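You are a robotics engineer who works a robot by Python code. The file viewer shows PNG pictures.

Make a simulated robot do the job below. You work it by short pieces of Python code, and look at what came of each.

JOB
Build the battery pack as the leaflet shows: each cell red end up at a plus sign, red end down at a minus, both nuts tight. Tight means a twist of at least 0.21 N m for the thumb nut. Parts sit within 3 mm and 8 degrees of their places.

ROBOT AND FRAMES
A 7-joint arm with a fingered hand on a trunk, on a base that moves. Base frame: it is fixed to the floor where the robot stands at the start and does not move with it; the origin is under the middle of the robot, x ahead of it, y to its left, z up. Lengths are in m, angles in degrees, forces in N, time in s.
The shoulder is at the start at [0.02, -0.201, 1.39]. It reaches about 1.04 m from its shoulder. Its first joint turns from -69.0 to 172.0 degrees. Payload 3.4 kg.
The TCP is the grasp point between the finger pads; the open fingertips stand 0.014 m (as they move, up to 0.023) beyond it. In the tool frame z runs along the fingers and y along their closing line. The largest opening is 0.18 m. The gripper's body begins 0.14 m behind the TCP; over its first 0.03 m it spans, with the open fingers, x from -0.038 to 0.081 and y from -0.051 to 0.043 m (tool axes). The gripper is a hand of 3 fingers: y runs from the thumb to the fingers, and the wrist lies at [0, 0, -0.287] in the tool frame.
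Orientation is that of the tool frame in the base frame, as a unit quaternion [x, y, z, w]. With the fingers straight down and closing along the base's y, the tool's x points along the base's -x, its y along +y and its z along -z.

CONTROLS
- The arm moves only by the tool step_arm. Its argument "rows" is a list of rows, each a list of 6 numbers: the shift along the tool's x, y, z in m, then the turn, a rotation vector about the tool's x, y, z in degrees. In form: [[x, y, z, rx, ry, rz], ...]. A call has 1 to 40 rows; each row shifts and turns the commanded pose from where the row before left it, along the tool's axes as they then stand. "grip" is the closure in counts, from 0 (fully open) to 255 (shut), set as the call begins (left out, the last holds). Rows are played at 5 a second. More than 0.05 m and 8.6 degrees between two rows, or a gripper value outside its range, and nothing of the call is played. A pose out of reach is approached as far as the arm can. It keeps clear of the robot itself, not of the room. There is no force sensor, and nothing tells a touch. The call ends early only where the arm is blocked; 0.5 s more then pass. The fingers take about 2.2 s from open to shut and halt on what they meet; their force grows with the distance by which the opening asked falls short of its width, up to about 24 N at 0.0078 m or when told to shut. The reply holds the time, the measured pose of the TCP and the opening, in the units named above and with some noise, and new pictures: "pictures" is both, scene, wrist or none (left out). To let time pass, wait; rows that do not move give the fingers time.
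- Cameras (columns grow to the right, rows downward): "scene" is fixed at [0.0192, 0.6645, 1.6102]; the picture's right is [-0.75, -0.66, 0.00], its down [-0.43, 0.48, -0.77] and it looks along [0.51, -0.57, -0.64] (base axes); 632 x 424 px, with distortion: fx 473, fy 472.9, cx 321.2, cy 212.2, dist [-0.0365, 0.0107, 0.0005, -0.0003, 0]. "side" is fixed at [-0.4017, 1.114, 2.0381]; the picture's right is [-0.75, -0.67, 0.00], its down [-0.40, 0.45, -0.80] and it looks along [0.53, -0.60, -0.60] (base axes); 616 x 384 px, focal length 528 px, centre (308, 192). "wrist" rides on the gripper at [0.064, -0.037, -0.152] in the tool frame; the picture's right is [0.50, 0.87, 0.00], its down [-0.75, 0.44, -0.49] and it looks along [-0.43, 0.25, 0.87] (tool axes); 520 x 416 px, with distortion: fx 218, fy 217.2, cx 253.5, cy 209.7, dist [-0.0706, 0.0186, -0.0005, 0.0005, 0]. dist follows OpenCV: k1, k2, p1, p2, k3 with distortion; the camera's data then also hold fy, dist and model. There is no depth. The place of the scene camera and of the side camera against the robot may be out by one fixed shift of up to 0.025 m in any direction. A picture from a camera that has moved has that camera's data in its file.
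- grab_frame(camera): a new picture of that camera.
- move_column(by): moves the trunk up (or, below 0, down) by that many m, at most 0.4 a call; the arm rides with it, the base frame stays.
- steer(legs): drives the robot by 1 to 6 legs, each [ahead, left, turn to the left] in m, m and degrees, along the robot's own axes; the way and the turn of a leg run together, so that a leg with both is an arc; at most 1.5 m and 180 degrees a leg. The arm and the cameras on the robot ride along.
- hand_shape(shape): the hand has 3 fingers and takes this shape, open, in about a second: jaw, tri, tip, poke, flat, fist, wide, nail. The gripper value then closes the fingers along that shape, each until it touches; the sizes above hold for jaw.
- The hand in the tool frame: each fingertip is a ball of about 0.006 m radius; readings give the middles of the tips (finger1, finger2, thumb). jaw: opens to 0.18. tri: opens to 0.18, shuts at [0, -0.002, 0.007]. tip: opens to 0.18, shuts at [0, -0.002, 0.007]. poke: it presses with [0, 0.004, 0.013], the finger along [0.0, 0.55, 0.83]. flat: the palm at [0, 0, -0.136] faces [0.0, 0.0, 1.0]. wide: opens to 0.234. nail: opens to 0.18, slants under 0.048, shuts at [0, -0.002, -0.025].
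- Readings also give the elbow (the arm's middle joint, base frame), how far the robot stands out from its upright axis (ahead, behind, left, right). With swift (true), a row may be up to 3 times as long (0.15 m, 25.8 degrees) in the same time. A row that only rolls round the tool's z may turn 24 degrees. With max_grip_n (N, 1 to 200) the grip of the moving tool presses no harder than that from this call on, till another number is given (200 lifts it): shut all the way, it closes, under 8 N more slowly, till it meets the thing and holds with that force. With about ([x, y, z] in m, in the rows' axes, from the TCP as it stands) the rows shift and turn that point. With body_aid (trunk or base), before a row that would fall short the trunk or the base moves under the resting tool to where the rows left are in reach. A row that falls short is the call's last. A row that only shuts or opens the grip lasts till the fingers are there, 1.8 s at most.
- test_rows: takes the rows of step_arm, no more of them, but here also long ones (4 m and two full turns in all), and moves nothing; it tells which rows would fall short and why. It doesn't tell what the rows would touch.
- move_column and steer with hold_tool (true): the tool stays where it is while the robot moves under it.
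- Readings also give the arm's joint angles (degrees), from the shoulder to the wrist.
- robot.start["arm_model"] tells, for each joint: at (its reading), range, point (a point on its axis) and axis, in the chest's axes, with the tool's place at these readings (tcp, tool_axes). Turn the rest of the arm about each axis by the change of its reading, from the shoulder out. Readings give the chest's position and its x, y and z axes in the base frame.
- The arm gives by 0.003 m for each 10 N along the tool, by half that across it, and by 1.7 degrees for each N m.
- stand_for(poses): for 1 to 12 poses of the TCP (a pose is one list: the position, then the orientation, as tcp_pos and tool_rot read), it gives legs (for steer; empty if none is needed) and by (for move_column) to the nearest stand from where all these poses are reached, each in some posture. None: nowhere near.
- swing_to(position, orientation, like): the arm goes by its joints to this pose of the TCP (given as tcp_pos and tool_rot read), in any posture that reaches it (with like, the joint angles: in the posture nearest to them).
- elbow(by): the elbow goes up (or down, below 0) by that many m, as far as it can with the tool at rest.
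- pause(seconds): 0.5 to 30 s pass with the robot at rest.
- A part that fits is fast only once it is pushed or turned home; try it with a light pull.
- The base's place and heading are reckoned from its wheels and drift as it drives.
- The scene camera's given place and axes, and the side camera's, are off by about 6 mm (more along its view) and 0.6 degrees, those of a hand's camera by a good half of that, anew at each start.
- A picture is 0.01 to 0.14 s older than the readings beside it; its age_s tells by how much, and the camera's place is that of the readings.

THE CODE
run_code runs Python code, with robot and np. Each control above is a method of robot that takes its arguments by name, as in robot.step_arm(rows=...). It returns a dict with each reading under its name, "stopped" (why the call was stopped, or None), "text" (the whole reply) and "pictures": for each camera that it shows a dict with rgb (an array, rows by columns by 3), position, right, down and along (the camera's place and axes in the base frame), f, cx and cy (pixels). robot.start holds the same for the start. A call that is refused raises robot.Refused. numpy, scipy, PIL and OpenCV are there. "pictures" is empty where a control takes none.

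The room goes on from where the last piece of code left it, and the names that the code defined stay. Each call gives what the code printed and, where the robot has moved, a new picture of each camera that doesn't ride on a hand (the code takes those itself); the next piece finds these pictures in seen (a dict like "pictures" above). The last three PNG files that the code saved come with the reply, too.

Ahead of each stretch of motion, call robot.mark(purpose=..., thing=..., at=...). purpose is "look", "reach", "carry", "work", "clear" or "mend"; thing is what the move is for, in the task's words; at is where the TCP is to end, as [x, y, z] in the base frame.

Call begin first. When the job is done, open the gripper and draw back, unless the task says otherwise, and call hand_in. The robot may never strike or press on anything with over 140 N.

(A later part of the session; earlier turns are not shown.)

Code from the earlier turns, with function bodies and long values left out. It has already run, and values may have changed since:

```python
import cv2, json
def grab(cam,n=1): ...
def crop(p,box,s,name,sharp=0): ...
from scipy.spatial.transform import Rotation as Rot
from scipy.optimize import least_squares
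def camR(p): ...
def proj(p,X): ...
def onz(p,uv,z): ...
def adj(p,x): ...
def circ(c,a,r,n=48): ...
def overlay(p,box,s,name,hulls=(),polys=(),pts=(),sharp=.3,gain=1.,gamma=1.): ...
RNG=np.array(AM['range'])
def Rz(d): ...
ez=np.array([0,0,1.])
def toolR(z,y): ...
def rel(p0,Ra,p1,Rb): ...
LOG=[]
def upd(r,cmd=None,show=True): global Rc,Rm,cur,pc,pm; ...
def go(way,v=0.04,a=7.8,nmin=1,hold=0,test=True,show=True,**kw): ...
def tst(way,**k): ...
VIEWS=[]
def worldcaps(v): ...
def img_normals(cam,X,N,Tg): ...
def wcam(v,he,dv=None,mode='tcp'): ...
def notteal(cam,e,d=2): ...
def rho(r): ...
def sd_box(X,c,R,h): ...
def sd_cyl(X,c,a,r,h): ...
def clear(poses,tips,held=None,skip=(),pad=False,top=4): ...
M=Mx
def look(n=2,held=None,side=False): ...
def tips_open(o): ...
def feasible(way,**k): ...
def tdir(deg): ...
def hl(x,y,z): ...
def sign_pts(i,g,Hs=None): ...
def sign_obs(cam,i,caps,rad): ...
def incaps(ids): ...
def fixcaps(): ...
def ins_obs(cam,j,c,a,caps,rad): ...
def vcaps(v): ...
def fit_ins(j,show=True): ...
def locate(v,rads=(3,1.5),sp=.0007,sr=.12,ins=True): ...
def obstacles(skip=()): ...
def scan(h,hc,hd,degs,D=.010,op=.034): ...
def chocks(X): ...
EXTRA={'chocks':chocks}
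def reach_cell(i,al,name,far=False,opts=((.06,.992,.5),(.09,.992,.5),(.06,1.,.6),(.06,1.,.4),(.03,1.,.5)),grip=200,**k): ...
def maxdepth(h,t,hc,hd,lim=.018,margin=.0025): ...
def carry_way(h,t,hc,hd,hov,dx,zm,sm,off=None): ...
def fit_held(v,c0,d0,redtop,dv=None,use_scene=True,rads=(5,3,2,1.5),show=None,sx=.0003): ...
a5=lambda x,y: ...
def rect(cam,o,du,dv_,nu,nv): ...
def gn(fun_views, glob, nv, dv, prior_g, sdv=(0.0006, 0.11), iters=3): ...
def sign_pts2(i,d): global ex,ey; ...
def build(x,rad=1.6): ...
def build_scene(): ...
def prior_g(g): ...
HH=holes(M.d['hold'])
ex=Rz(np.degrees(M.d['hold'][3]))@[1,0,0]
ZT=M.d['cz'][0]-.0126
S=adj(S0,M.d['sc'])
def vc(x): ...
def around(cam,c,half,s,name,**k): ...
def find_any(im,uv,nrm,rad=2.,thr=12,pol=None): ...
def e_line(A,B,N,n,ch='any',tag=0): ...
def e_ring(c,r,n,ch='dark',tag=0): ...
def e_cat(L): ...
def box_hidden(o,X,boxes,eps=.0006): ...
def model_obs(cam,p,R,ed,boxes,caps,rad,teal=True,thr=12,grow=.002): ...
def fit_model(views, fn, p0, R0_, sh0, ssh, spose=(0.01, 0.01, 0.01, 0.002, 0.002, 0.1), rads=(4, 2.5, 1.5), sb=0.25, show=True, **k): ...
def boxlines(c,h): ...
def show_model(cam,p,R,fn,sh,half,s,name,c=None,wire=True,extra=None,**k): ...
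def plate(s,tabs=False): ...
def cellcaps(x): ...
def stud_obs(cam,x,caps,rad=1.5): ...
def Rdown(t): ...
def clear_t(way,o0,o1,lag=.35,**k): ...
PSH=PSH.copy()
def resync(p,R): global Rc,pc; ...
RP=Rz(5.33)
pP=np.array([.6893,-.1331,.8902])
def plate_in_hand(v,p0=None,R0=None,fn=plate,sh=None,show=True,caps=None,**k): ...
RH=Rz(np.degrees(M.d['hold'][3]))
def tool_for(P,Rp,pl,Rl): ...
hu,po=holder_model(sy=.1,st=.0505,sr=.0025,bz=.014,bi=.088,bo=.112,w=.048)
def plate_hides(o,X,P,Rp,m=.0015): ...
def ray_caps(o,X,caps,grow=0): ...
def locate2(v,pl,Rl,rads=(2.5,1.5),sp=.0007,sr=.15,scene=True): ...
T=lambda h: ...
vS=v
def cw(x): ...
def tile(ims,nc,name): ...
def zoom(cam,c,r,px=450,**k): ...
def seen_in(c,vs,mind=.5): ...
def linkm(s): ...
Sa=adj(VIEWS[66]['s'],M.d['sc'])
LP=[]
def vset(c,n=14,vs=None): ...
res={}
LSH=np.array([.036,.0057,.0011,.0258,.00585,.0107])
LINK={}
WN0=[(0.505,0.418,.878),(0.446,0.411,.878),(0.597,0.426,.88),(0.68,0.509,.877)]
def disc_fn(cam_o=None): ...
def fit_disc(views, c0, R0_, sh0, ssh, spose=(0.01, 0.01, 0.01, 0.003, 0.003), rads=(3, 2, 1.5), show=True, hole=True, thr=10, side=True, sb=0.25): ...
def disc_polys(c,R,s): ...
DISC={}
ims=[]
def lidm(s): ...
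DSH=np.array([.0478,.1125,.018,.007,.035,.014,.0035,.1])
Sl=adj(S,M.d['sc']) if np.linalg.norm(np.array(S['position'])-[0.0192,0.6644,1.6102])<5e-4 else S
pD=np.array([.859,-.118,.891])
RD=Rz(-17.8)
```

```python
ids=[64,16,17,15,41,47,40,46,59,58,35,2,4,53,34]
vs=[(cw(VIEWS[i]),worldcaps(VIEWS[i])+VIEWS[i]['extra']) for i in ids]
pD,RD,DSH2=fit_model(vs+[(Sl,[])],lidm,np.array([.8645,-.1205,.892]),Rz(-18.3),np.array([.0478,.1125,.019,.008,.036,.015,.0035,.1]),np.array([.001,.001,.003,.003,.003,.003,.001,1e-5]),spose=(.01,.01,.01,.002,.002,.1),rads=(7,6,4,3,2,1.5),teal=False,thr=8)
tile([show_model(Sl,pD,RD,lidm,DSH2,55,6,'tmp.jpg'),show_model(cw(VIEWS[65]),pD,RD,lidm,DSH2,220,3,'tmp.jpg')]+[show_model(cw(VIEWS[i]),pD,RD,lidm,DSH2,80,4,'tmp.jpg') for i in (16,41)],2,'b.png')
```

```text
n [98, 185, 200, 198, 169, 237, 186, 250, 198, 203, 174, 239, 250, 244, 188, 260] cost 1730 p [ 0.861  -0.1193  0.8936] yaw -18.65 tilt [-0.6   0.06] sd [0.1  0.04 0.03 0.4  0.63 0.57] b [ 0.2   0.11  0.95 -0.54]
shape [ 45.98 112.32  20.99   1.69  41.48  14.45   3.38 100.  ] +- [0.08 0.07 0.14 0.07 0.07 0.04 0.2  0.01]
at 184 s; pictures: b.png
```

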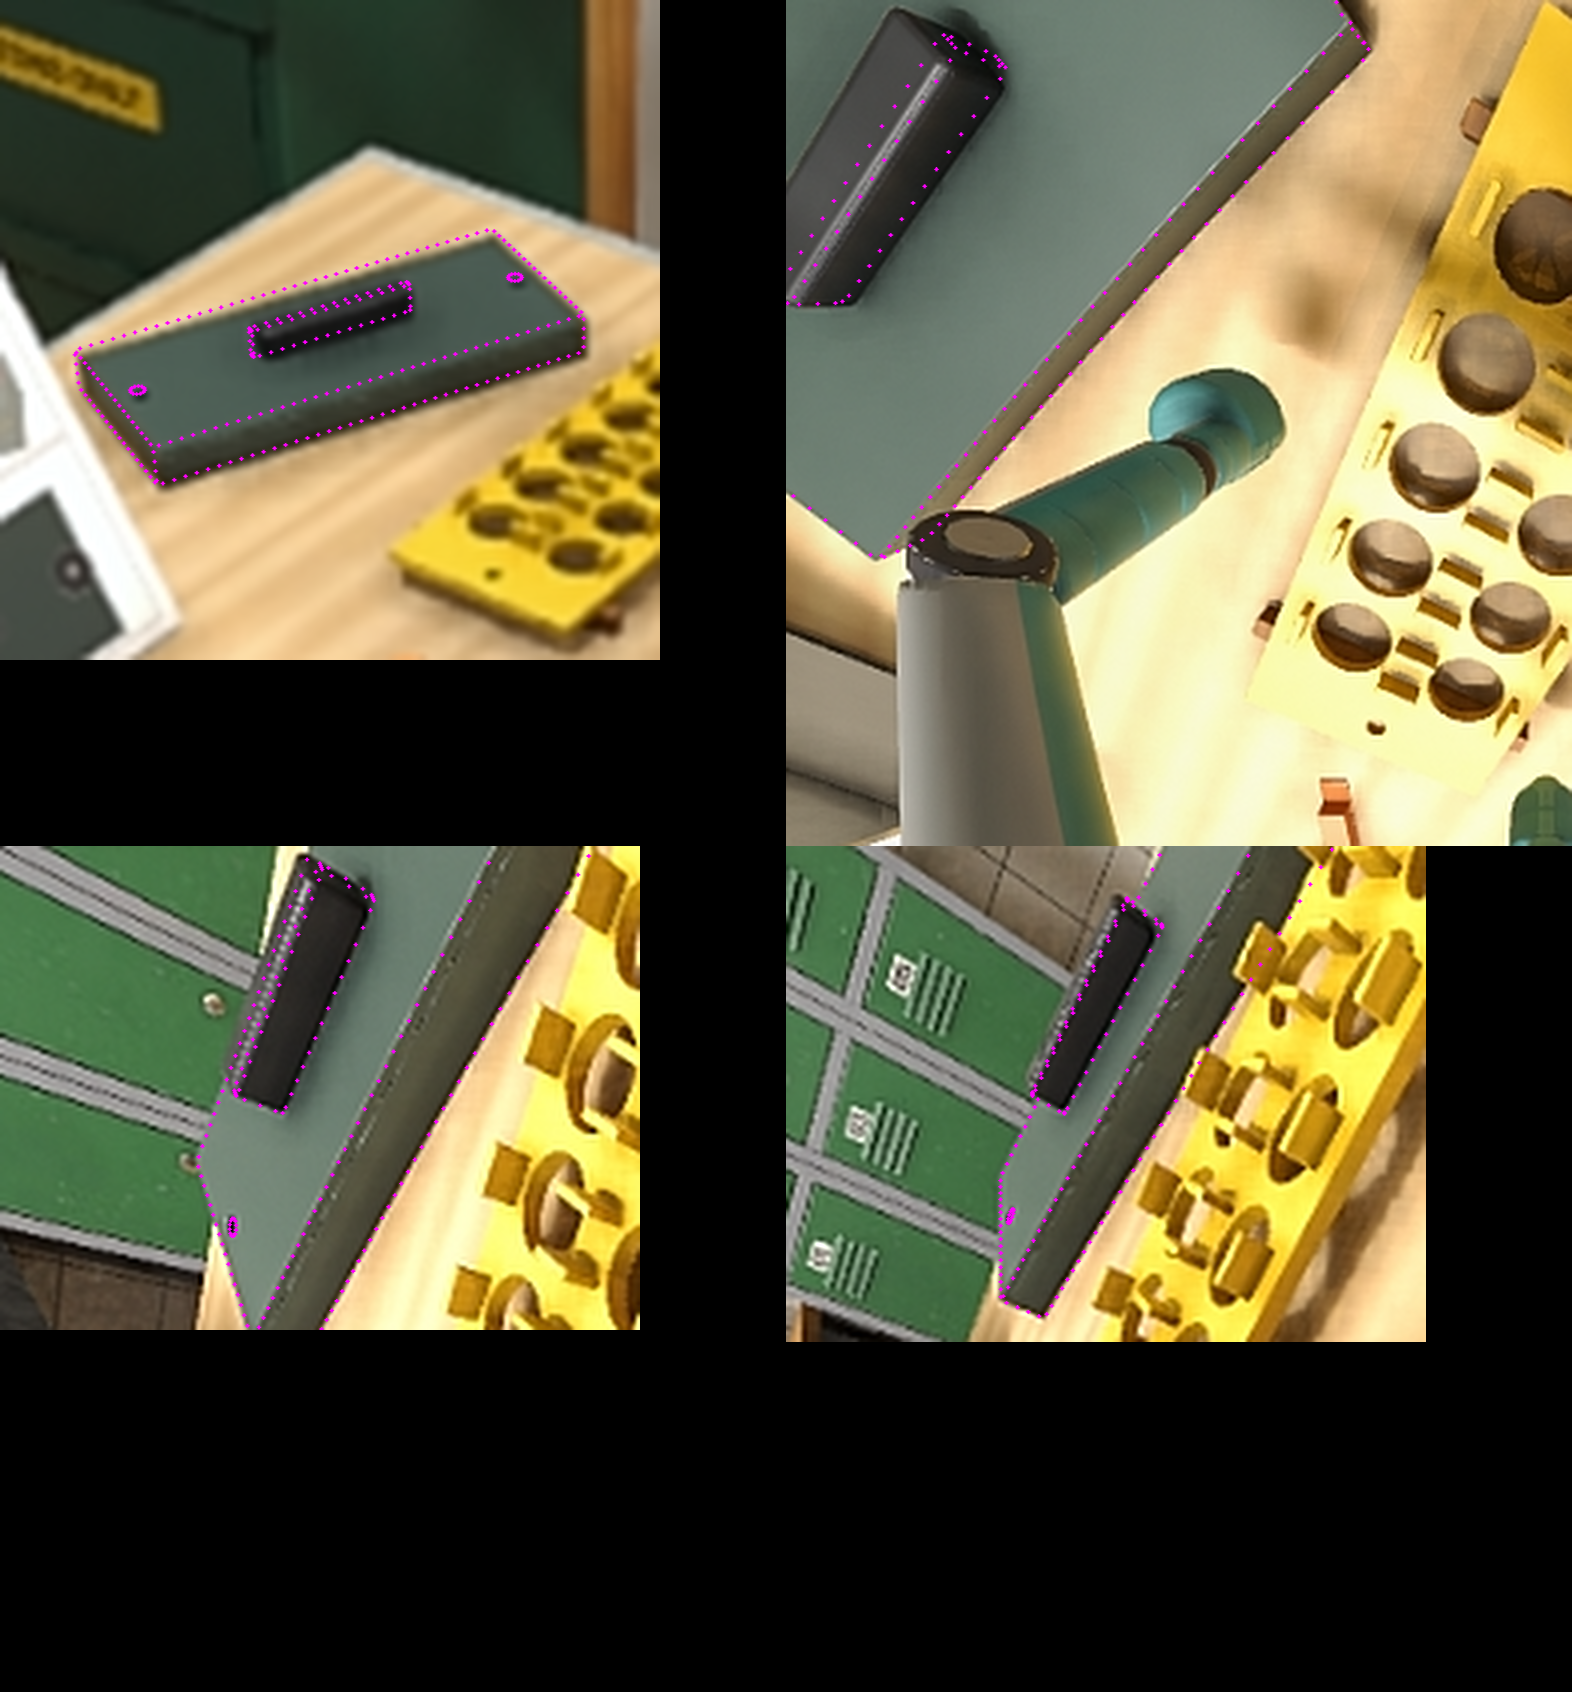

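```python
def P7(p,R): return [float(x) for x in np.r_[p,Rot.from_matrix(R).as_quat()]]
Rd=Rdown(ex)
allp={'lid':(np.array([.863,-.12,.91]),Rd),'L0':(LINK[0][0]+ez*.015,Rd),'L3':(LINK[3][0]+ez*.015,Rd),'L4':(LINK[4][0]+ez*.015,Rd),'N2':(np.array([.6925,.506,.877]),Rd),'N1':(np.array([.5965,.426,.889]),Rd),'S+':(hl(0,.1,.055),Rd),'S-':(hl(0,-.1,.055),Rd)}
for names in (list(allp),[k for k in allp if k!='N2'],[k for k in allp if k!='lid'],['lid','S+','S-']):
    try:
        r_=robot.stand_for(poses=[P7(*allp[k]) for k in names]); print(names,r_['text'])
    except Exception as e: print(names,e)
print(cur['text'])
d_=grab('side',4); crop(d_['rgbf'],(300,200,520,384),5,'a.png',.3)
crop(VIEWS[68]['w']['rgbf'],(320,40,520,260),5,'b.png',.3)
```

```text
['lid', 'L0', 'L3', 'L4', 'N2', 'N1', 'S+', 'S-'] legs: [[0.075, 0.15, 0.0]]
by: -0.4
['lid', 'L0', 'L3', 'L4', 'N1', 'S+', 'S-'] legs: [[0.075, 0.075, 0.0]]
by: -0.4
['L0', 'L3', 'L4', 'N2', 'N1', 'S+', 'S-'] legs: [[0.075, 0.3, 0.0]]
by: -0.2
['lid', 'S+', 'S-'] legs: [[0.075, 0.0, 0.0]]
by: -0.4
time: 184.0
tcp_pos: [0.4701, 0.2292, 0.9267]
tool_rot: [0.736, -0.677, -0.004, 0.003]
opening: 0.1239
shape: jaw
fingertips: [[0.0545, 0.0327, 0.008], [-0.0561, 0.0333, 0.0081], [-0.0004, -0.0708, 0.0067]]
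joint angles: [75.8, 9.3, -103.5, 107.9, 71.8, -79.8, -76.9]
elbow: [0.4828, -0.1311, 1.2897]
joints allow a turn about the tool's z of: [270.0, -100.0]
trunk travel left (down, up): [-0.496, 0.047]
robot x, y, heading: [0.0744, 0.0595, 6.0]
stands out: [0.506, 0.281, 0.269, 0.302]
chest position: [0.0753, 0.059, 1.39]
chest axes: [[0.9945, 0.1047, -0.0041], [-0.1047, 0.9945, 0.0017], [0.0043, -0.0013, 1.0]]
at 184 s; pictures: scene, side, a.png, b.png
```

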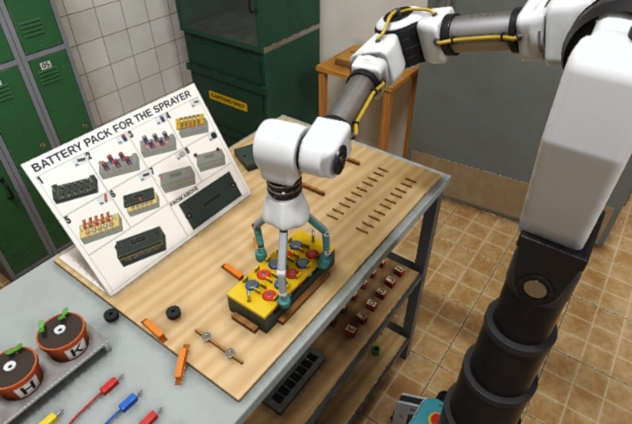

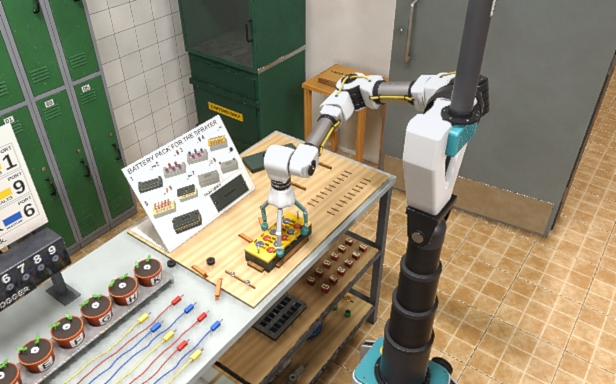

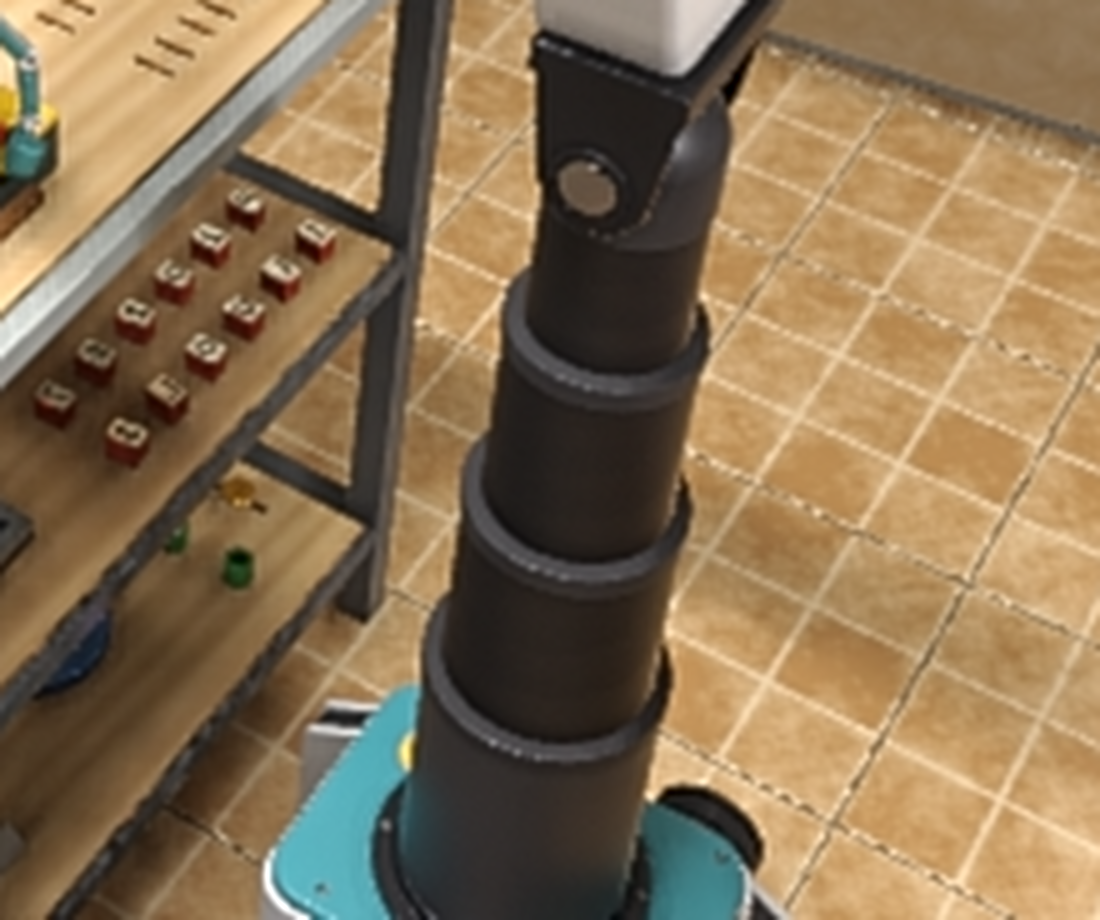

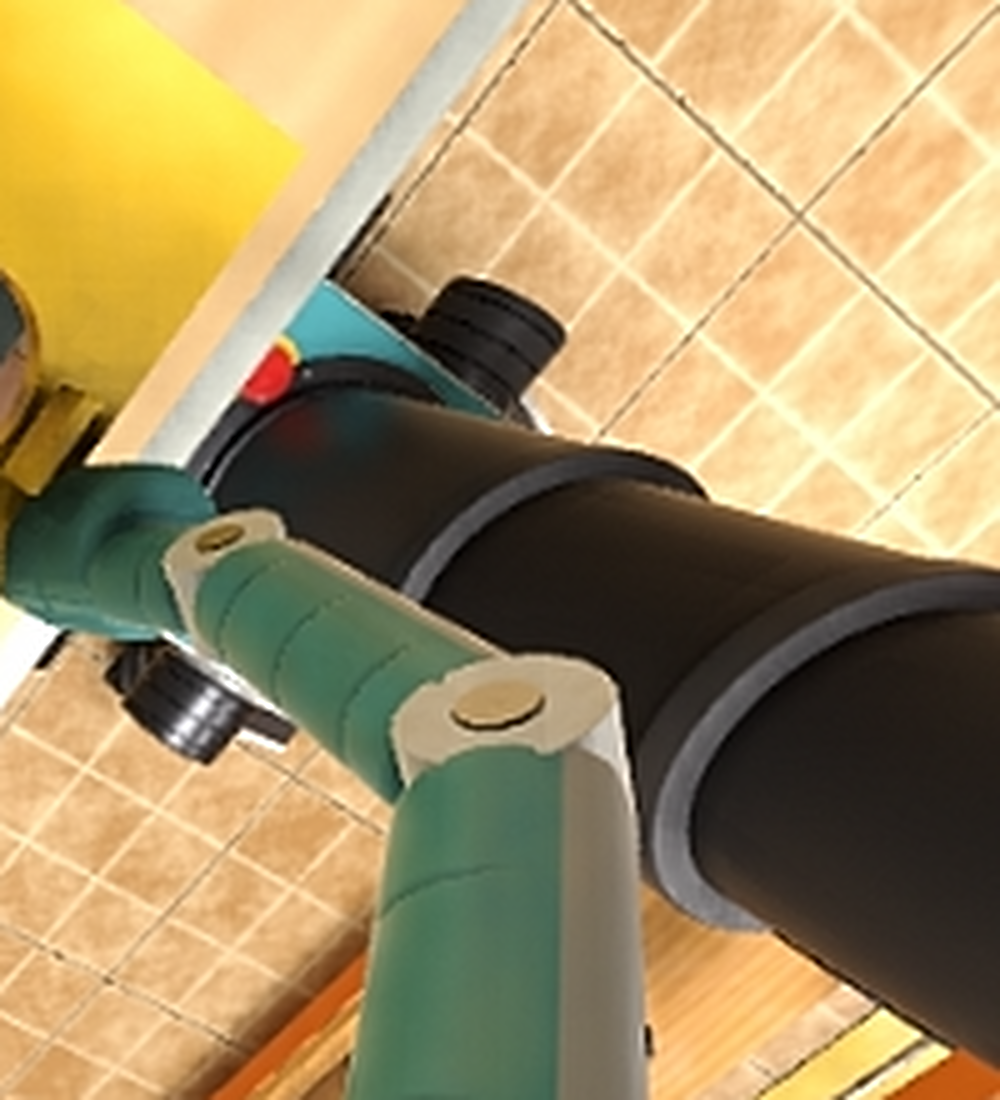

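```python
print(robot.start['text'][:1500] if 'text' in robot.start else robot.start.keys())
print([(l['time'],l['stands out'],l['robot x, y, heading']) for l in LOG[:8]])
bx_,by_,bh_=cur['robot x, y, heading']; Bc=np.array([bx_,by_,0]); 
def toB(X): return np.round(Rz(-bh_)@(X-Bc),3)
for nm_,uv_,z_ in (('leg foot',(374.2,323.5),0),('shelf low corner',(373,305),.15),('shelf low corner',(373,305),.2),('shelf low edge',(318,378),.15),('shelf low edge',(318,378),.2),('bracket',(361,345),.15),('bracket',(361,345),.22),('rear wheel',(452,368),.15)):
    X=onz(d_,uv_,z_); print(nm_,z_,np.round(X,3),toB(X))
c68=vc(VIEWS[68])
for nm_,uv_,z_ in (('r',(433,105),.15),('r',(414,96),.15),('l',(361,192),.15),('l',(345,180),.15),('l2',(378,187),.15)):
    X=onz(c68,uv_,z_); print(nm_,z_,np.round(X,3),toB(X))
polys=[circ(Bc+ez*z_,ez,.28) for z_ in (0.02,.2)]
st_side=robot.start['pictures']['side']; st_side=dict(st_side); st_side['rgbf']=st_side['rgb'].astype(np.float32)
overlay(d_,(270,230,520,384),5,'a.png',polys=polys)
overlay(st_side,(270,230,520,384),5,'b.png',polys=[circ(ez*z_,ez,.28) for z_ in (0.02,.2)])
ims=[]
for i in range(len(VIEWS)):
    cam=cw(VIEWS[i]); dd=Bc+ez*.15-cam['position']
    if dd@cam['along']>.75*np.linalg.norm(dd) and cam['position'][0]<.45: print(i,np.round(cam['position'],2),end=';')
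```

```text
time: 0.0
tcp_pos: [0.3091, -0.4002, 1.1761]
tool_rot: [0.0, 1.0, 0.0, -0.001]
opening: 0.1803
shape: jaw
fingertips: [[0.0841, 0.0473, 0.0065], [-0.0834, 0.048, 0.0076], [0.0001, -0.096, 0.0072]]
joint angles: [86.9, 95.2, -74.2, 122.7, -83.1, 100.6, 118.1]
elbow: [0.018, -0.5889, 1.3974]
trunk travel left (down, up): [-0.496, 0.047]
robot x, y, heading: [0.0006, -0.0003, -0.5]
stands out: [0.402, 0.257, 0.239, 0.666]
chest position: [0.001, -0.0081, 1.3894]
chest axes: [[1.0, 0.0, -0.0025], [0.0, 1.0, 0.006], [0.0025, -0.006, 1.0]]
[(2.1, [0.401, 0.281, 0.269, 0.665], [0.0743, 0.0597, 6.0]), (5.0, [0.397, 0.281, 0.269, 0.667], [0.0743, 0.0595, 6.0]), (9.5, [0.364, 0.281, 0.269, 0.627], [0.0743, 0.0595, 6.0]), (11.4, [0.399, 0.281, 0.269, 0.61], [0.0744, 0.0595, 6.0]), (12.2, [0.399, 0.281, 0.269, 0.609], [0.0744, 0.0595, 6.0]), (14.0, [0.389, 0.281, 0.269, 0.609], [0.0744, 0.0595, 6.0]), (15.1, [0.388, 0.281, 0.269, 0.615], [0.0744, 0.0595, 6.0]), (20.5, [0.489, 0.281, 0.27, 0.273], [0.0744, 0.0595, 6.0])]
leg foot 0 [ 0.46  -0.332  0.   ] [ 0.343 -0.429  0.   ]
shelf low corner 0.15 [ 0.464 -0.309  0.15 ] [ 0.349 -0.407  0.15 ]
shelf low corner 0.2 [ 0.441 -0.271  0.2  ] [ 0.33  -0.367  0.2  ]
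shelf low edge 0.15 [0.403 0.151 0.15 ] [0.337 0.056 0.15 ]
shelf low edge 0.2 [0.382 0.176 0.2  ] [0.318 0.084 0.2  ]
bracket 0.15 [ 0.371 -0.094  0.15 ] [ 0.279 -0.183  0.15 ]
bracket 0.22 [ 0.342 -0.049  0.22 ] [ 0.255 -0.136  0.22 ]
rear wheel 0.15 [ 0.022 -0.253  0.15 ] [-0.085 -0.305  0.15 ]
r 0.15 [-0.137 -0.215  0.15 ] [-0.239 -0.251  0.15 ]
r 0.15 [-0.042 -0.187  0.15 ] [-0.141 -0.233  0.15 ]
l 0.15 [-0.19   0.241  0.15 ] [-0.244  0.208  0.15 ]
l 0.15 [-0.075  0.243  0.15 ] [-0.13   0.198  0.15 ]
l2 0.15 [-0.24   0.173  0.15 ] [-0.301  0.145  0.15 ]
at 184 s; pictures: a.png, b.png
```

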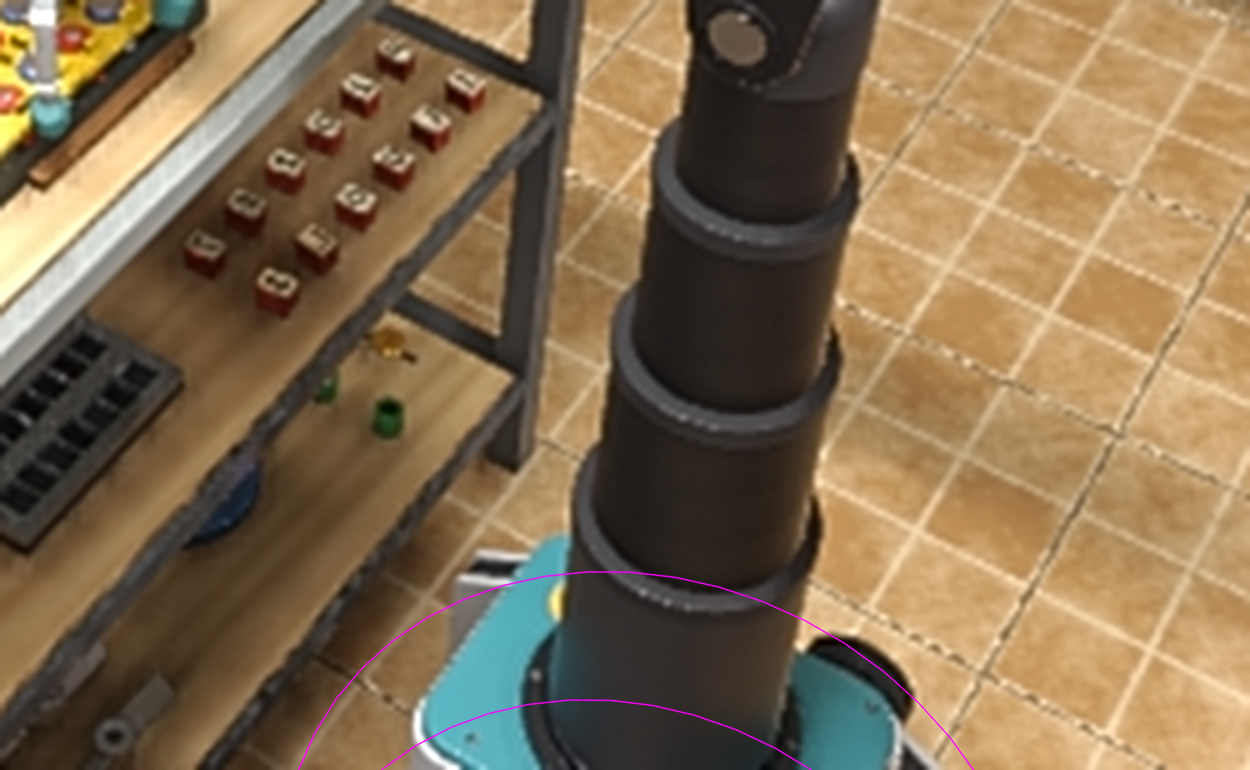

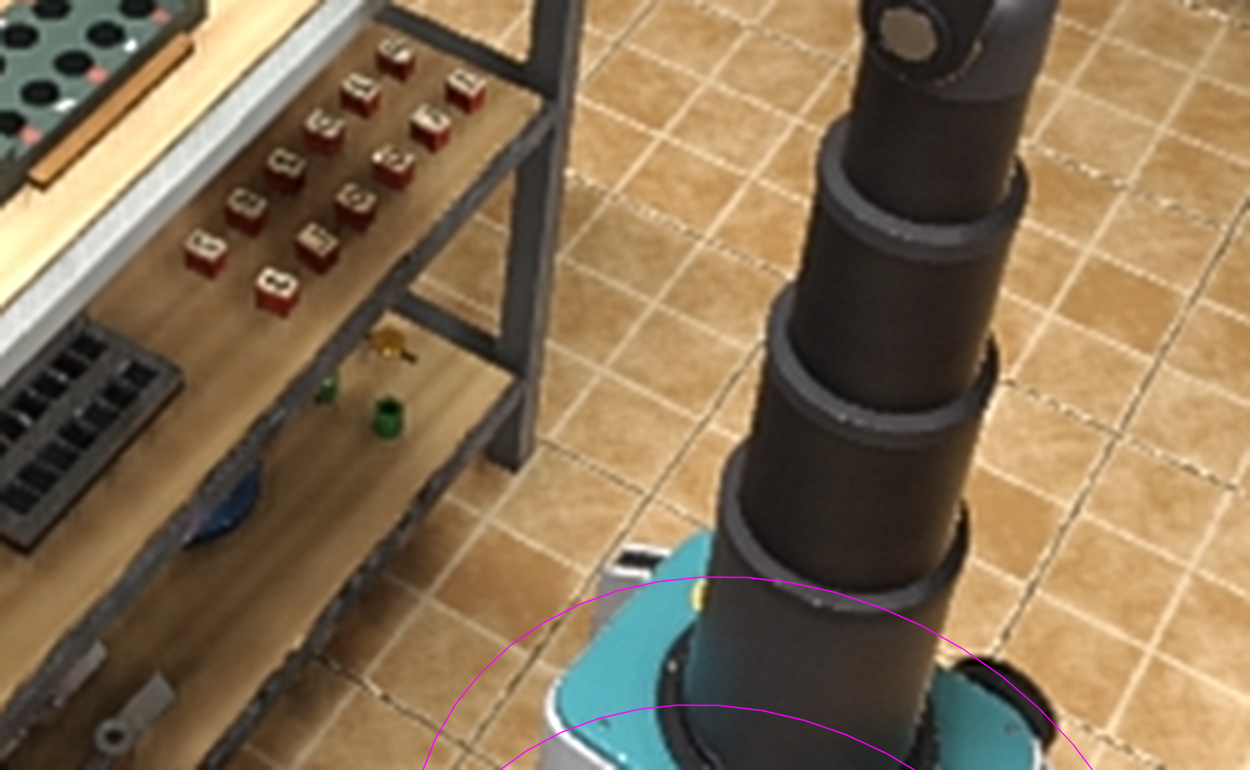

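```python
print(RNG)
ZG=ZT-.012
for k in range(4): LINK[k]=(np.r_[LINK[k][0][:2],ZT],Rz(np.degrees(np.arctan2(LINK[k][1][1,0],LINK[k][1][0,0]))),LINK[k][2])
LPOSE={k:(LINK[k][0].copy(),LINK[k][1].copy()) for k in range(5)}
PLATE=(hl(.0004,-.0002,.020),RH.copy())
LID=[np.array([.863,-.120,.8935]),Rz(-18.6)]; DSH=np.array([.0478,.1123,.021,.007,.040,.0145,.0035,.1])
DPOSE={k:(DISC[k][0].copy(),np.eye(3)) for k in range(4)}
# leaflet plane
LF0=np.array([.737,.493,ZT]); LF1=np.array([.771,.074,ZT]); lu=(LF1-LF0)/np.linalg.norm(LF1-LF0); lb=np.cross(ez,lu); lup=lb*.50+ez*.866; RLF=np.c_[lu,lup,np.cross(lu,lup)]
def obstacles(skip=()):
    O={'board':lambda X:sd_box(X,hl(.28,-.13,0)*[1,1,0]+ez*(ZT-.02),RH,np.array([.385,.375,.02])),
       'table':lambda X:X[:,2]-ZG,
       'holder':lambda X:sd_box(X,hl(0,0,-.005),RH,np.array([.048,.1127,.025])),
       'leaflet':lambda X:sd_box(X,(LF0+LF1)/2+lup*.16,RLF,np.array([.212,.16,.002])),
       'lid':lambda X:np.minimum(sd_box(X,LID[0]-LID[1][:,2]*DSH[2]/2,LID[1],np.array([DSH[0],DSH[1],DSH[2]/2])),sd_box(X,LID[0]+LID[1][:,2]*DSH[5]/2,LID[1],np.array([DSH[3],DSH[4],DSH[5]/2]))),
       'cells':lambda X:np.min([sd_cyl(X,HH[i]+ez*.015,ez,.0126,.0095) for i in range(10)],0),
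       'tabs':lambda X:np.min([sd_box(X,PLATE[0]+PLATE[1]@c,PLATE[1],h) for c,h in plate(PSH,True)[1][1:]],0)}
    for s in (1,-1): O['stud%d'%s]=lambda X,s=s:sd_cyl(X,hl(0,s*.1,.03),ez,.0025,.0205)
    for k,(p,R) in LPOSE.items(): O['link%d'%k]=lambda X,p=p,R=R:np.minimum(sd_box(X,p+R[:,2]*.0006,R,np.array([.036,.006,.0006])),sd_box(X,p+R[:,2]*.0054,R,np.array([.026,.006,.0054])))
    for k,(p,R) in DPOSE.items(): O[('washer%d' if k<2 else 'nut%d')%k]=lambda X,p=p,k=k:sd_cyl(X,p-ez*(.0008 if k<2 else .0075),ez,.009 if k<2 else .0135,.0008 if k<2 else .0075)
    for k,fn in EXTRA.items(): O[k]=fn
    return {k:v for k,v in O.items() if k not in skip}
print(EXTRA.keys())
overlay(Sa,(0,60,460,424),3,'a.png',polys=[np.array([LF0,LF1,LF1+lup*.32,LF0+lup*.32]),np.array([hl(.28+a*.385,-.13+b*.375,0)*[1,1,0]+ez*ZT for a,b in ((1,1),(1,-1),(-1,-1),(-1,1))])])
def link_grip(side,dx=0,tilt=0,dz=.0082):
    # tool pose in the link's frame; thumb on link's side*y; tilt leans the hand away from the thumb
    R=Rot.from_rotvec([np.radians(tilt)*side,0,0]).as_matrix()@toolR([0,0,-1],[0,-side,0])
    return np.array([dx,0,dz])-R@[0,-.004,.007],R
def comp(P,G_): return P[0]+P[1]@G_[0],P[1]@G_[1]
def seat(j,h=.025): return PLATE[0]+PLATE[1]@[0,(2-j)*.034,h-.020],PLATE[1]
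for k in range(5):
    for side in (1,-1):
        g_=comp(LPOSE[k],link_grip(side)); th=-g_[1][:,1]
        print('link',k,side,'thumb %.0f'%np.degrees(np.arctan2(th[1],th[0])),[clear([g_],tips_open(o),skip=['link%d'%k],top=2) for o in (.035,.028)])
for j in (0,2,4):
    for side in (1,-1):
        g_=comp(seat(j,.0278),link_grip(side)); print('seat',j,side,[clear([g_],tips_open(o),top=2) for o in (.017,.028)])
        print('   ',feasible([(pc+ez*.06,Rc),(pc+ez*.06,Rz(45*side)@Rc),(g_[0]+ez*.04,g_[1]),g_]))
```

```text
[[ -66.  170.]
 [ -23.  147.]
 [-147.  147.]
 [   2.  144.]
 [-164.  164.]
 [-115.  115.]
 [-172.  172.]]
dict_keys(['chocks'])
link 0 1 thumb 35 [[('board', np.float64(2.0), 0), ('table', np.float64(14.0), 0)], [('board', np.float64(2.0), 0), ('table', np.float64(14.0), 0)]]
link 0 -1 thumb -145 [[('board', np.float64(2.0), 0), ('table', np.float64(14.0), 0)], [('board', np.float64(2.0), 0), ('table', np.float64(14.0), 0)]]
link 1 1 thumb 56 [[('board', np.float64(2.0), 0), ('holder', np.float64(8.0), 0)], [('board', np.float64(2.0), 0), ('holder', np.float64(10.2), 0)]]
link 1 -1 thumb -124 [[('board', np.float64(2.0), 0), ('table', np.float64(14.0), 0)], [('board', np.float64(2.0), 0), ('table', np.float64(14.0), 0)]]
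link 2 1 thumb 90 [[('board', np.float64(2.0), 0), ('holder', np.float64(4.6), 0)], [('board', np.float64(2.0), 0), ('holder', np.float64(6.7), 0)]]
link 2 -1 thumb -90 [[('board', np.float64(2.0), 0), ('holder', np.float64(10.2), 0)], [('board', np.float64(2.0), 0), ('holder', np.float64(12.0), 0)]]
link 3 1 thumb 90 [[('board', np.float64(2.0), 0), ('table', np.float64(14.0), 0)], [('board', np.float64(2.0), 0), ('table', np.float64(14.0), 0)]]
link 3 -1 thumb -90 [[('nut2', np.float64(-1.0), 0), ('board', np.float64(2.0), 0)], [('nut2', np.float64(1.0), 0), ('board', np.float64(2.0), 0)]]
link 4 1 thumb 36 [[('board', np.float64(6.2), 0), ('table', np.float64(7.8), 0)], [('board', np.float64(5.2), 0), ('table', np.float64(8.3), 0)]]
link 4 -1 thumb -144 [[('board', np.float64(1.5), 0), ('table', np.float64(3.6), 0)], [('board', np.float64(1.0), 0), ('table', np.float64(4.6), 0)]]
seat 0 1 [[('stud1', np.float64(-2.7), 0), ('tabs', np.float64(0.2), 0)], [('stud1', np.float64(-6.1), 0), ('tabs', np.float64(3.3), 0)]]
    (True, 'every row is in reach')
seat 0 -1 [[('tabs', np.float64(0.2), 0), ('cells', np.float64(5.4), 0)], [('tabs', np.float64(3.3), 0), ('cells', np.float64(5.5), 0)]]
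    (True, 'every row is in reach')
seat 2 1 [[('tabs', np.float64(0.2), 0), ('cells', np.float64(5.5), 0)], [('tabs', np.float64(3.3), 0), ('cells', np.float64(5.5), 0)]]
    (True, 'every row is in reach')
seat 2 -1 [[('tabs', np.float64(0.2), 0), ('cells', np.float64(5.4), 0)], [('tabs', np.float64(3.3), 0), ('cells', np.float64(5.5), 0)]]
    (True, 'every row is in reach')
seat 4 1 [[('tabs', np.float64(0.2), 0), ('cells', np.float64(5.5), 0)], [('tabs', np.float64(3.3), 0), ('cells', np.float64(5.5), 0)]]
    (True, 'every row is in reach')
seat 4 -1 [[('stud-1', np.float64(-3.0), 0), ('tabs', np.float64(0.2), 0)], [('stud-1', np.float64(-6.2), 0), ('tabs', np.float64(3.3), 0)]]
    (True, 'every row is in reach')
at 184 s; pictures: scene, side, a.png
```

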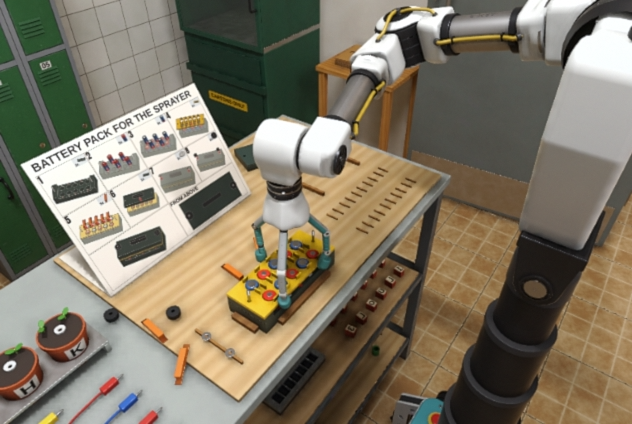

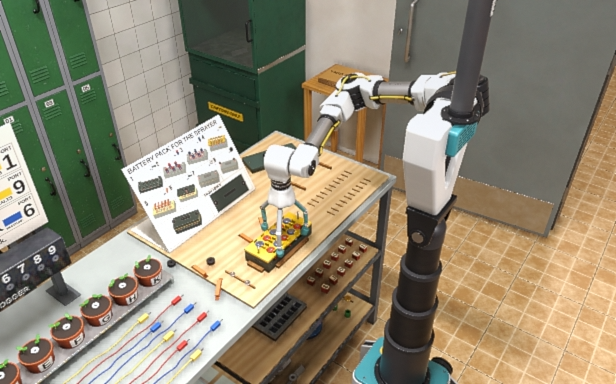

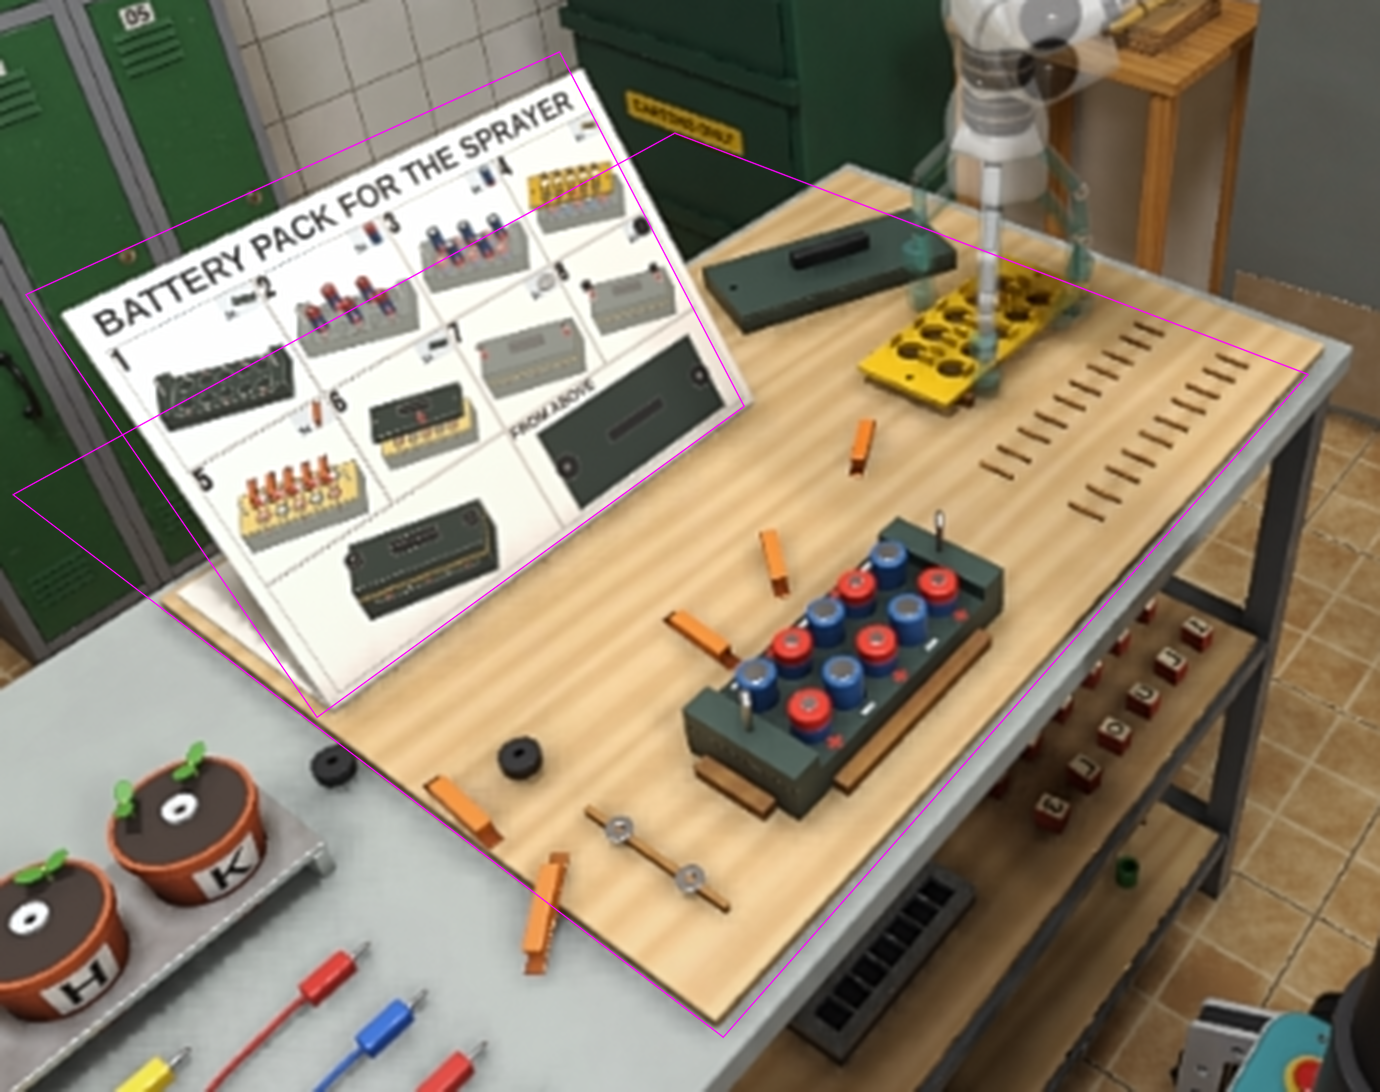

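```python
LF0+=[.004,-.004,0]; LF1+=[.006,-.006,0]; lup=lb*.6+ez*.8; RLF=np.c_[lu,lup,np.cross(lu,lup)]
resync(vS['pt'],vS['Rt'])
def let_go(name,grip,ups=(0,0,.004,.016,.024),dirn=None):
    u=ez if dirn is None else dirn; tot=sum(ups)
    robot.mark(purpose='clear',thing=name,at=[float(x) for x in pc+u*tot])
    return upd(robot.step_arm(rows=[rel(pc,Rc,pc+u*d,Rc) for d in ups],grip=grip),(pc+u*tot,Rc))
r=let_go('yellow plate',52,ups=(-.0003,0,.005,.018,.024))
v=look(4); print(r['fingertips'])
P,Rp=PLATE
pl2,Rl2=plate_in_hand(v,P,Rp)
P,Rp=locate2(v,pl2,Rl2,scene=False)
show_model(vc(v),P,Rp,plate,PSH,200,3,'a.png',extra=dict(hulls=hu))
g_=comp(LPOSE[0],link_grip(1))
way=[(pc+ez*.012+(g_[0]-pc)*[.12,.12,0],Rc),(g_[0]+ez*.075-(g_[0]-pc)*[.25,.25,0],g_[1]),(g_[0]+ez*.025,g_[1],.025)]
tst(way); print(clear_t(way,.143,.035))
```

```text
t 186.4 stop None tcp [0.4688 0.2296 0.9716] err mm [-1.7  0.7 -1.7] deg [-0.04 -0.2  -0.16] open 0.1424 q [79.0, 9.7, -100.0, 110.9, 75.8, -83.1, -75.8]
[[0.0673, 0.0387, 0.007], [-0.0668, 0.0393, 0.0069], [0.0, -0.0775, 0.0073]]
n [371] cost 115 p [0.4885 0.2289 0.9224] yaw 5.25 tilt [ 0.56 -0.4 ] sd [0.03 0.03 0.09 1.48 3.4  0.47] b [0.16 0.54 0.   0.  ]
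n [58, 44, 63, 59, 72, 44, 58, 44, 59, 52] 312 cost 100 dv [1.1 0.8 0. ] [-0.01  0.03  0.11]
 plate in holder [ 0.28 -0.22 20.35] [0.44 0.55 0.03] stud holes [array([  0.18,  -0.18, -35.06]), array([  0.26,  -0.18, -36.61])]
9 every row is in reach
[('link0', (18.3, 26)), ('stud-1', (19.8, 6)), ('board', (27.0, 26)), ('tabs', (27.7, -1))]
at 186 s; pictures: scene, side, a.png
```

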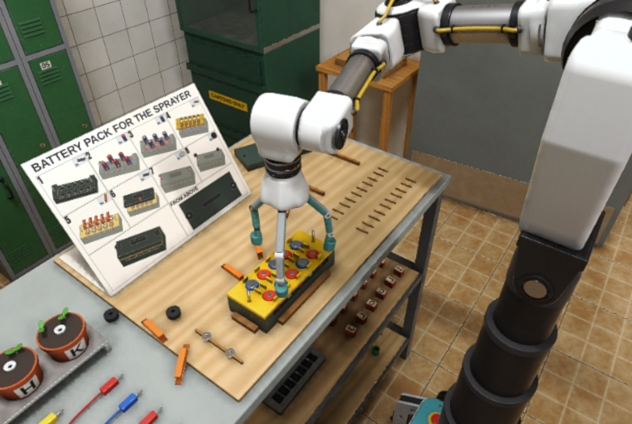

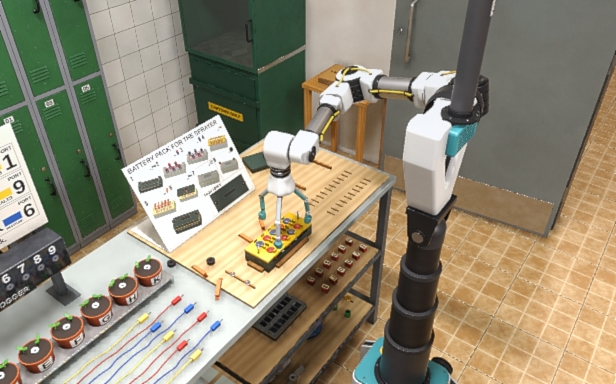

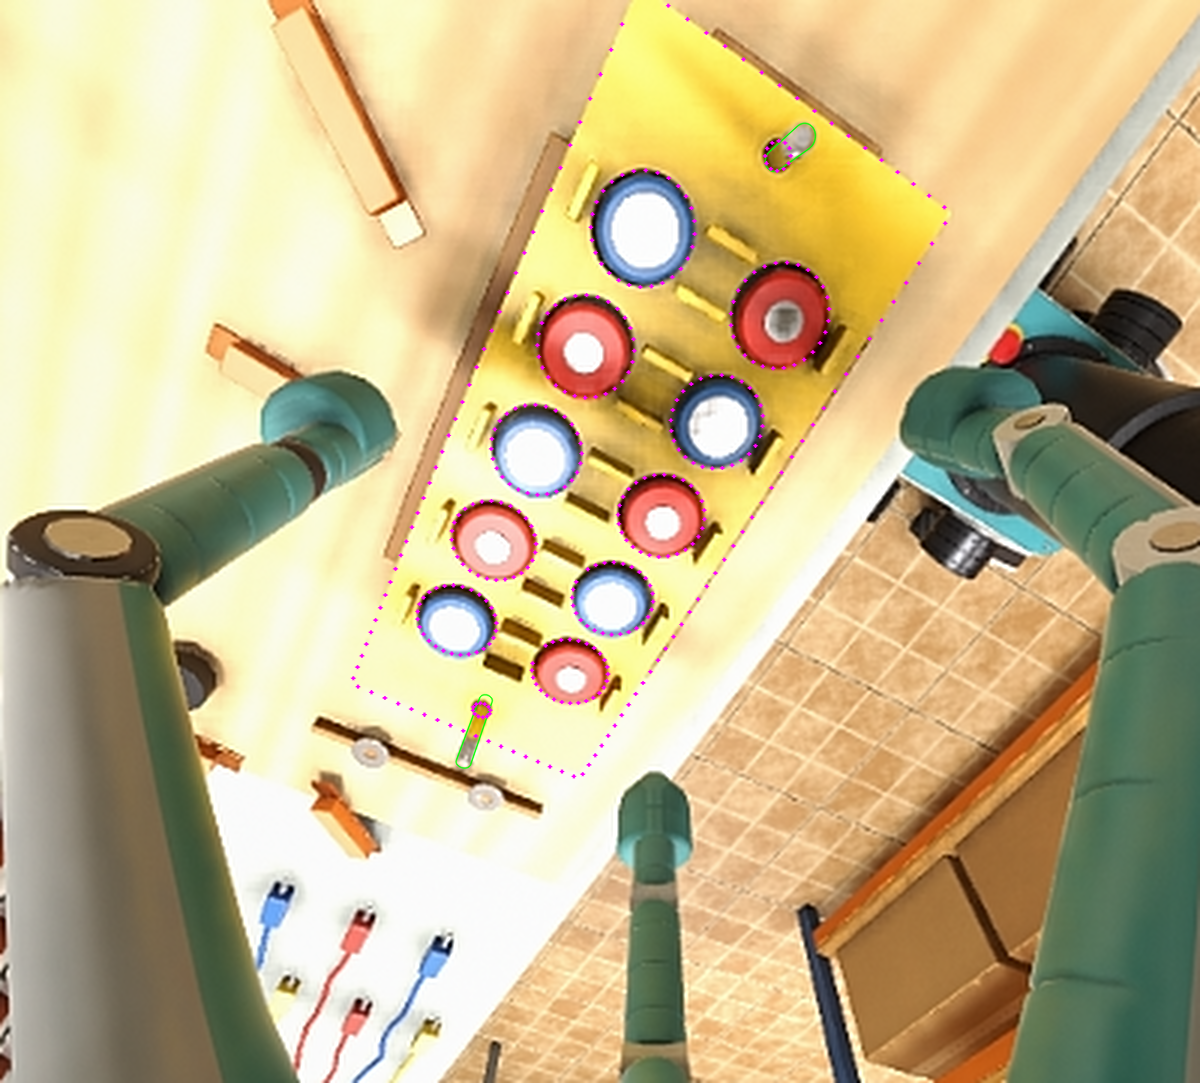

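```python
vR=v
PLATE=(hl(.0003,-.0002,.0201),RH.copy())
fn_=lambda s:plate(s,True)
ssh=np.r_[np.full(6,1e-5),[.001,.001,.001,.002,.001,.001,.001,.002]]
for ids,P0_ in (([70,71],PLATE),([64,66],(pP,RP))):
    vs=[(cw(VIEWS[i]),worldcaps(VIEWS[i])) for i in ids]
    p_,R_,sT=fit_model(vs,fn_,*P0_,PSH,ssh,spose=(.002,.002,.001,.002,.002,.01),rads=(1.5,1.2,1),thr=8)
    show_model(vs[0][0],p_,R_,fn_,sT,90,7,'a.png' if ids[0]==70 else 'b.png',c=p_+R_@[0,-.035,0],gamma=1.6)
resync(vR['pt'],vR['Rt'])
robot.mark(purpose='reach',thing='copper link',at=[float(x) for x in g_[0]])
r=go(way,grip=205); print(r['fingertips'])
v=look(4)
def see_link(v,P0_,show=True,rads=(5,3,1.5,1.2),st=.005,dv=None,caps=None,**k):
    cam=wcam(v,M.d['he'],np.zeros(6) if dv is None else dv)
    p_,R_,_=fit_model([(cam,worldcaps(v) if caps is None else caps)],linkm,*P0_,LSH,np.full(6,1e-5),spose=(.005,.005,.003,st,st,.05),rads=rads,show=show,**k)
    return p_,R_,cam
p_,R_,cam=see_link(v,LPOSE[0])
show_model(cam,p_,R_,linkm,LSH,90,6,'c.png')
```

```text
n [716, 760] cost 481 p [0.4897 0.2297 0.9221] yaw 5.28 tilt [ 0.06 -0.24] sd [0.01 0.01 0.05 0.6  1.21 0.21] b [0.14 0.53 0.   0.  ]
shape [ 47.59 112.7    5.69  13.88   3.3  100.    37.67  -0.     6.85   9.87   6.85   2.51   7.34   9.81] +- [0.01 0.01 0.01 0.01 0.01 0.01 0.03 0.04 0.03 0.13 0.03 0.04 0.03 0.08]
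n [766, 756] cost 624 p [ 0.6897 -0.1328  0.8903] yaw 5.33 tilt [-0.05 -0.07] sd [0.01 0.02 0.05 0.6  1.12 0.23] b [-0.12  0.15  0.    0.  ]
shape [ 47.59 112.7    5.69  13.88   3.3  100.    37.65   0.04   6.68  10.28   6.67   2.72   7.34  10.47] +- [0.01 0.01 0.01 0.01 0.01 0.01 0.03 0.04 0.03 0.12 0.03 0.05 0.03 0.08]
t 188.7 stop None tcp [0.6532 0.0421 0.9141] err mm [-1.6 -2.4  1.5] deg [-0.41  0.21 -0.04] open 0.0357 q [78.8, 28.3, -102.8, 95.2, 77.7, -73.6, -139.1]
[[0.0203, 0.0121, 0.0082], [-0.0199, 0.0118, 0.0068], [-0.0003, -0.0248, 0.007]]
n [65] cost 40 p [0.6577 0.0468 0.8717] yaw -54.82 tilt [-0.05 -0.04] sd [0.26 0.15 0.75 4.74 4.71 3.39] b [0.21 0.11 0.   0.  ]
at 189 s; pictures: scene, side, a.png, b.png, c.png
```

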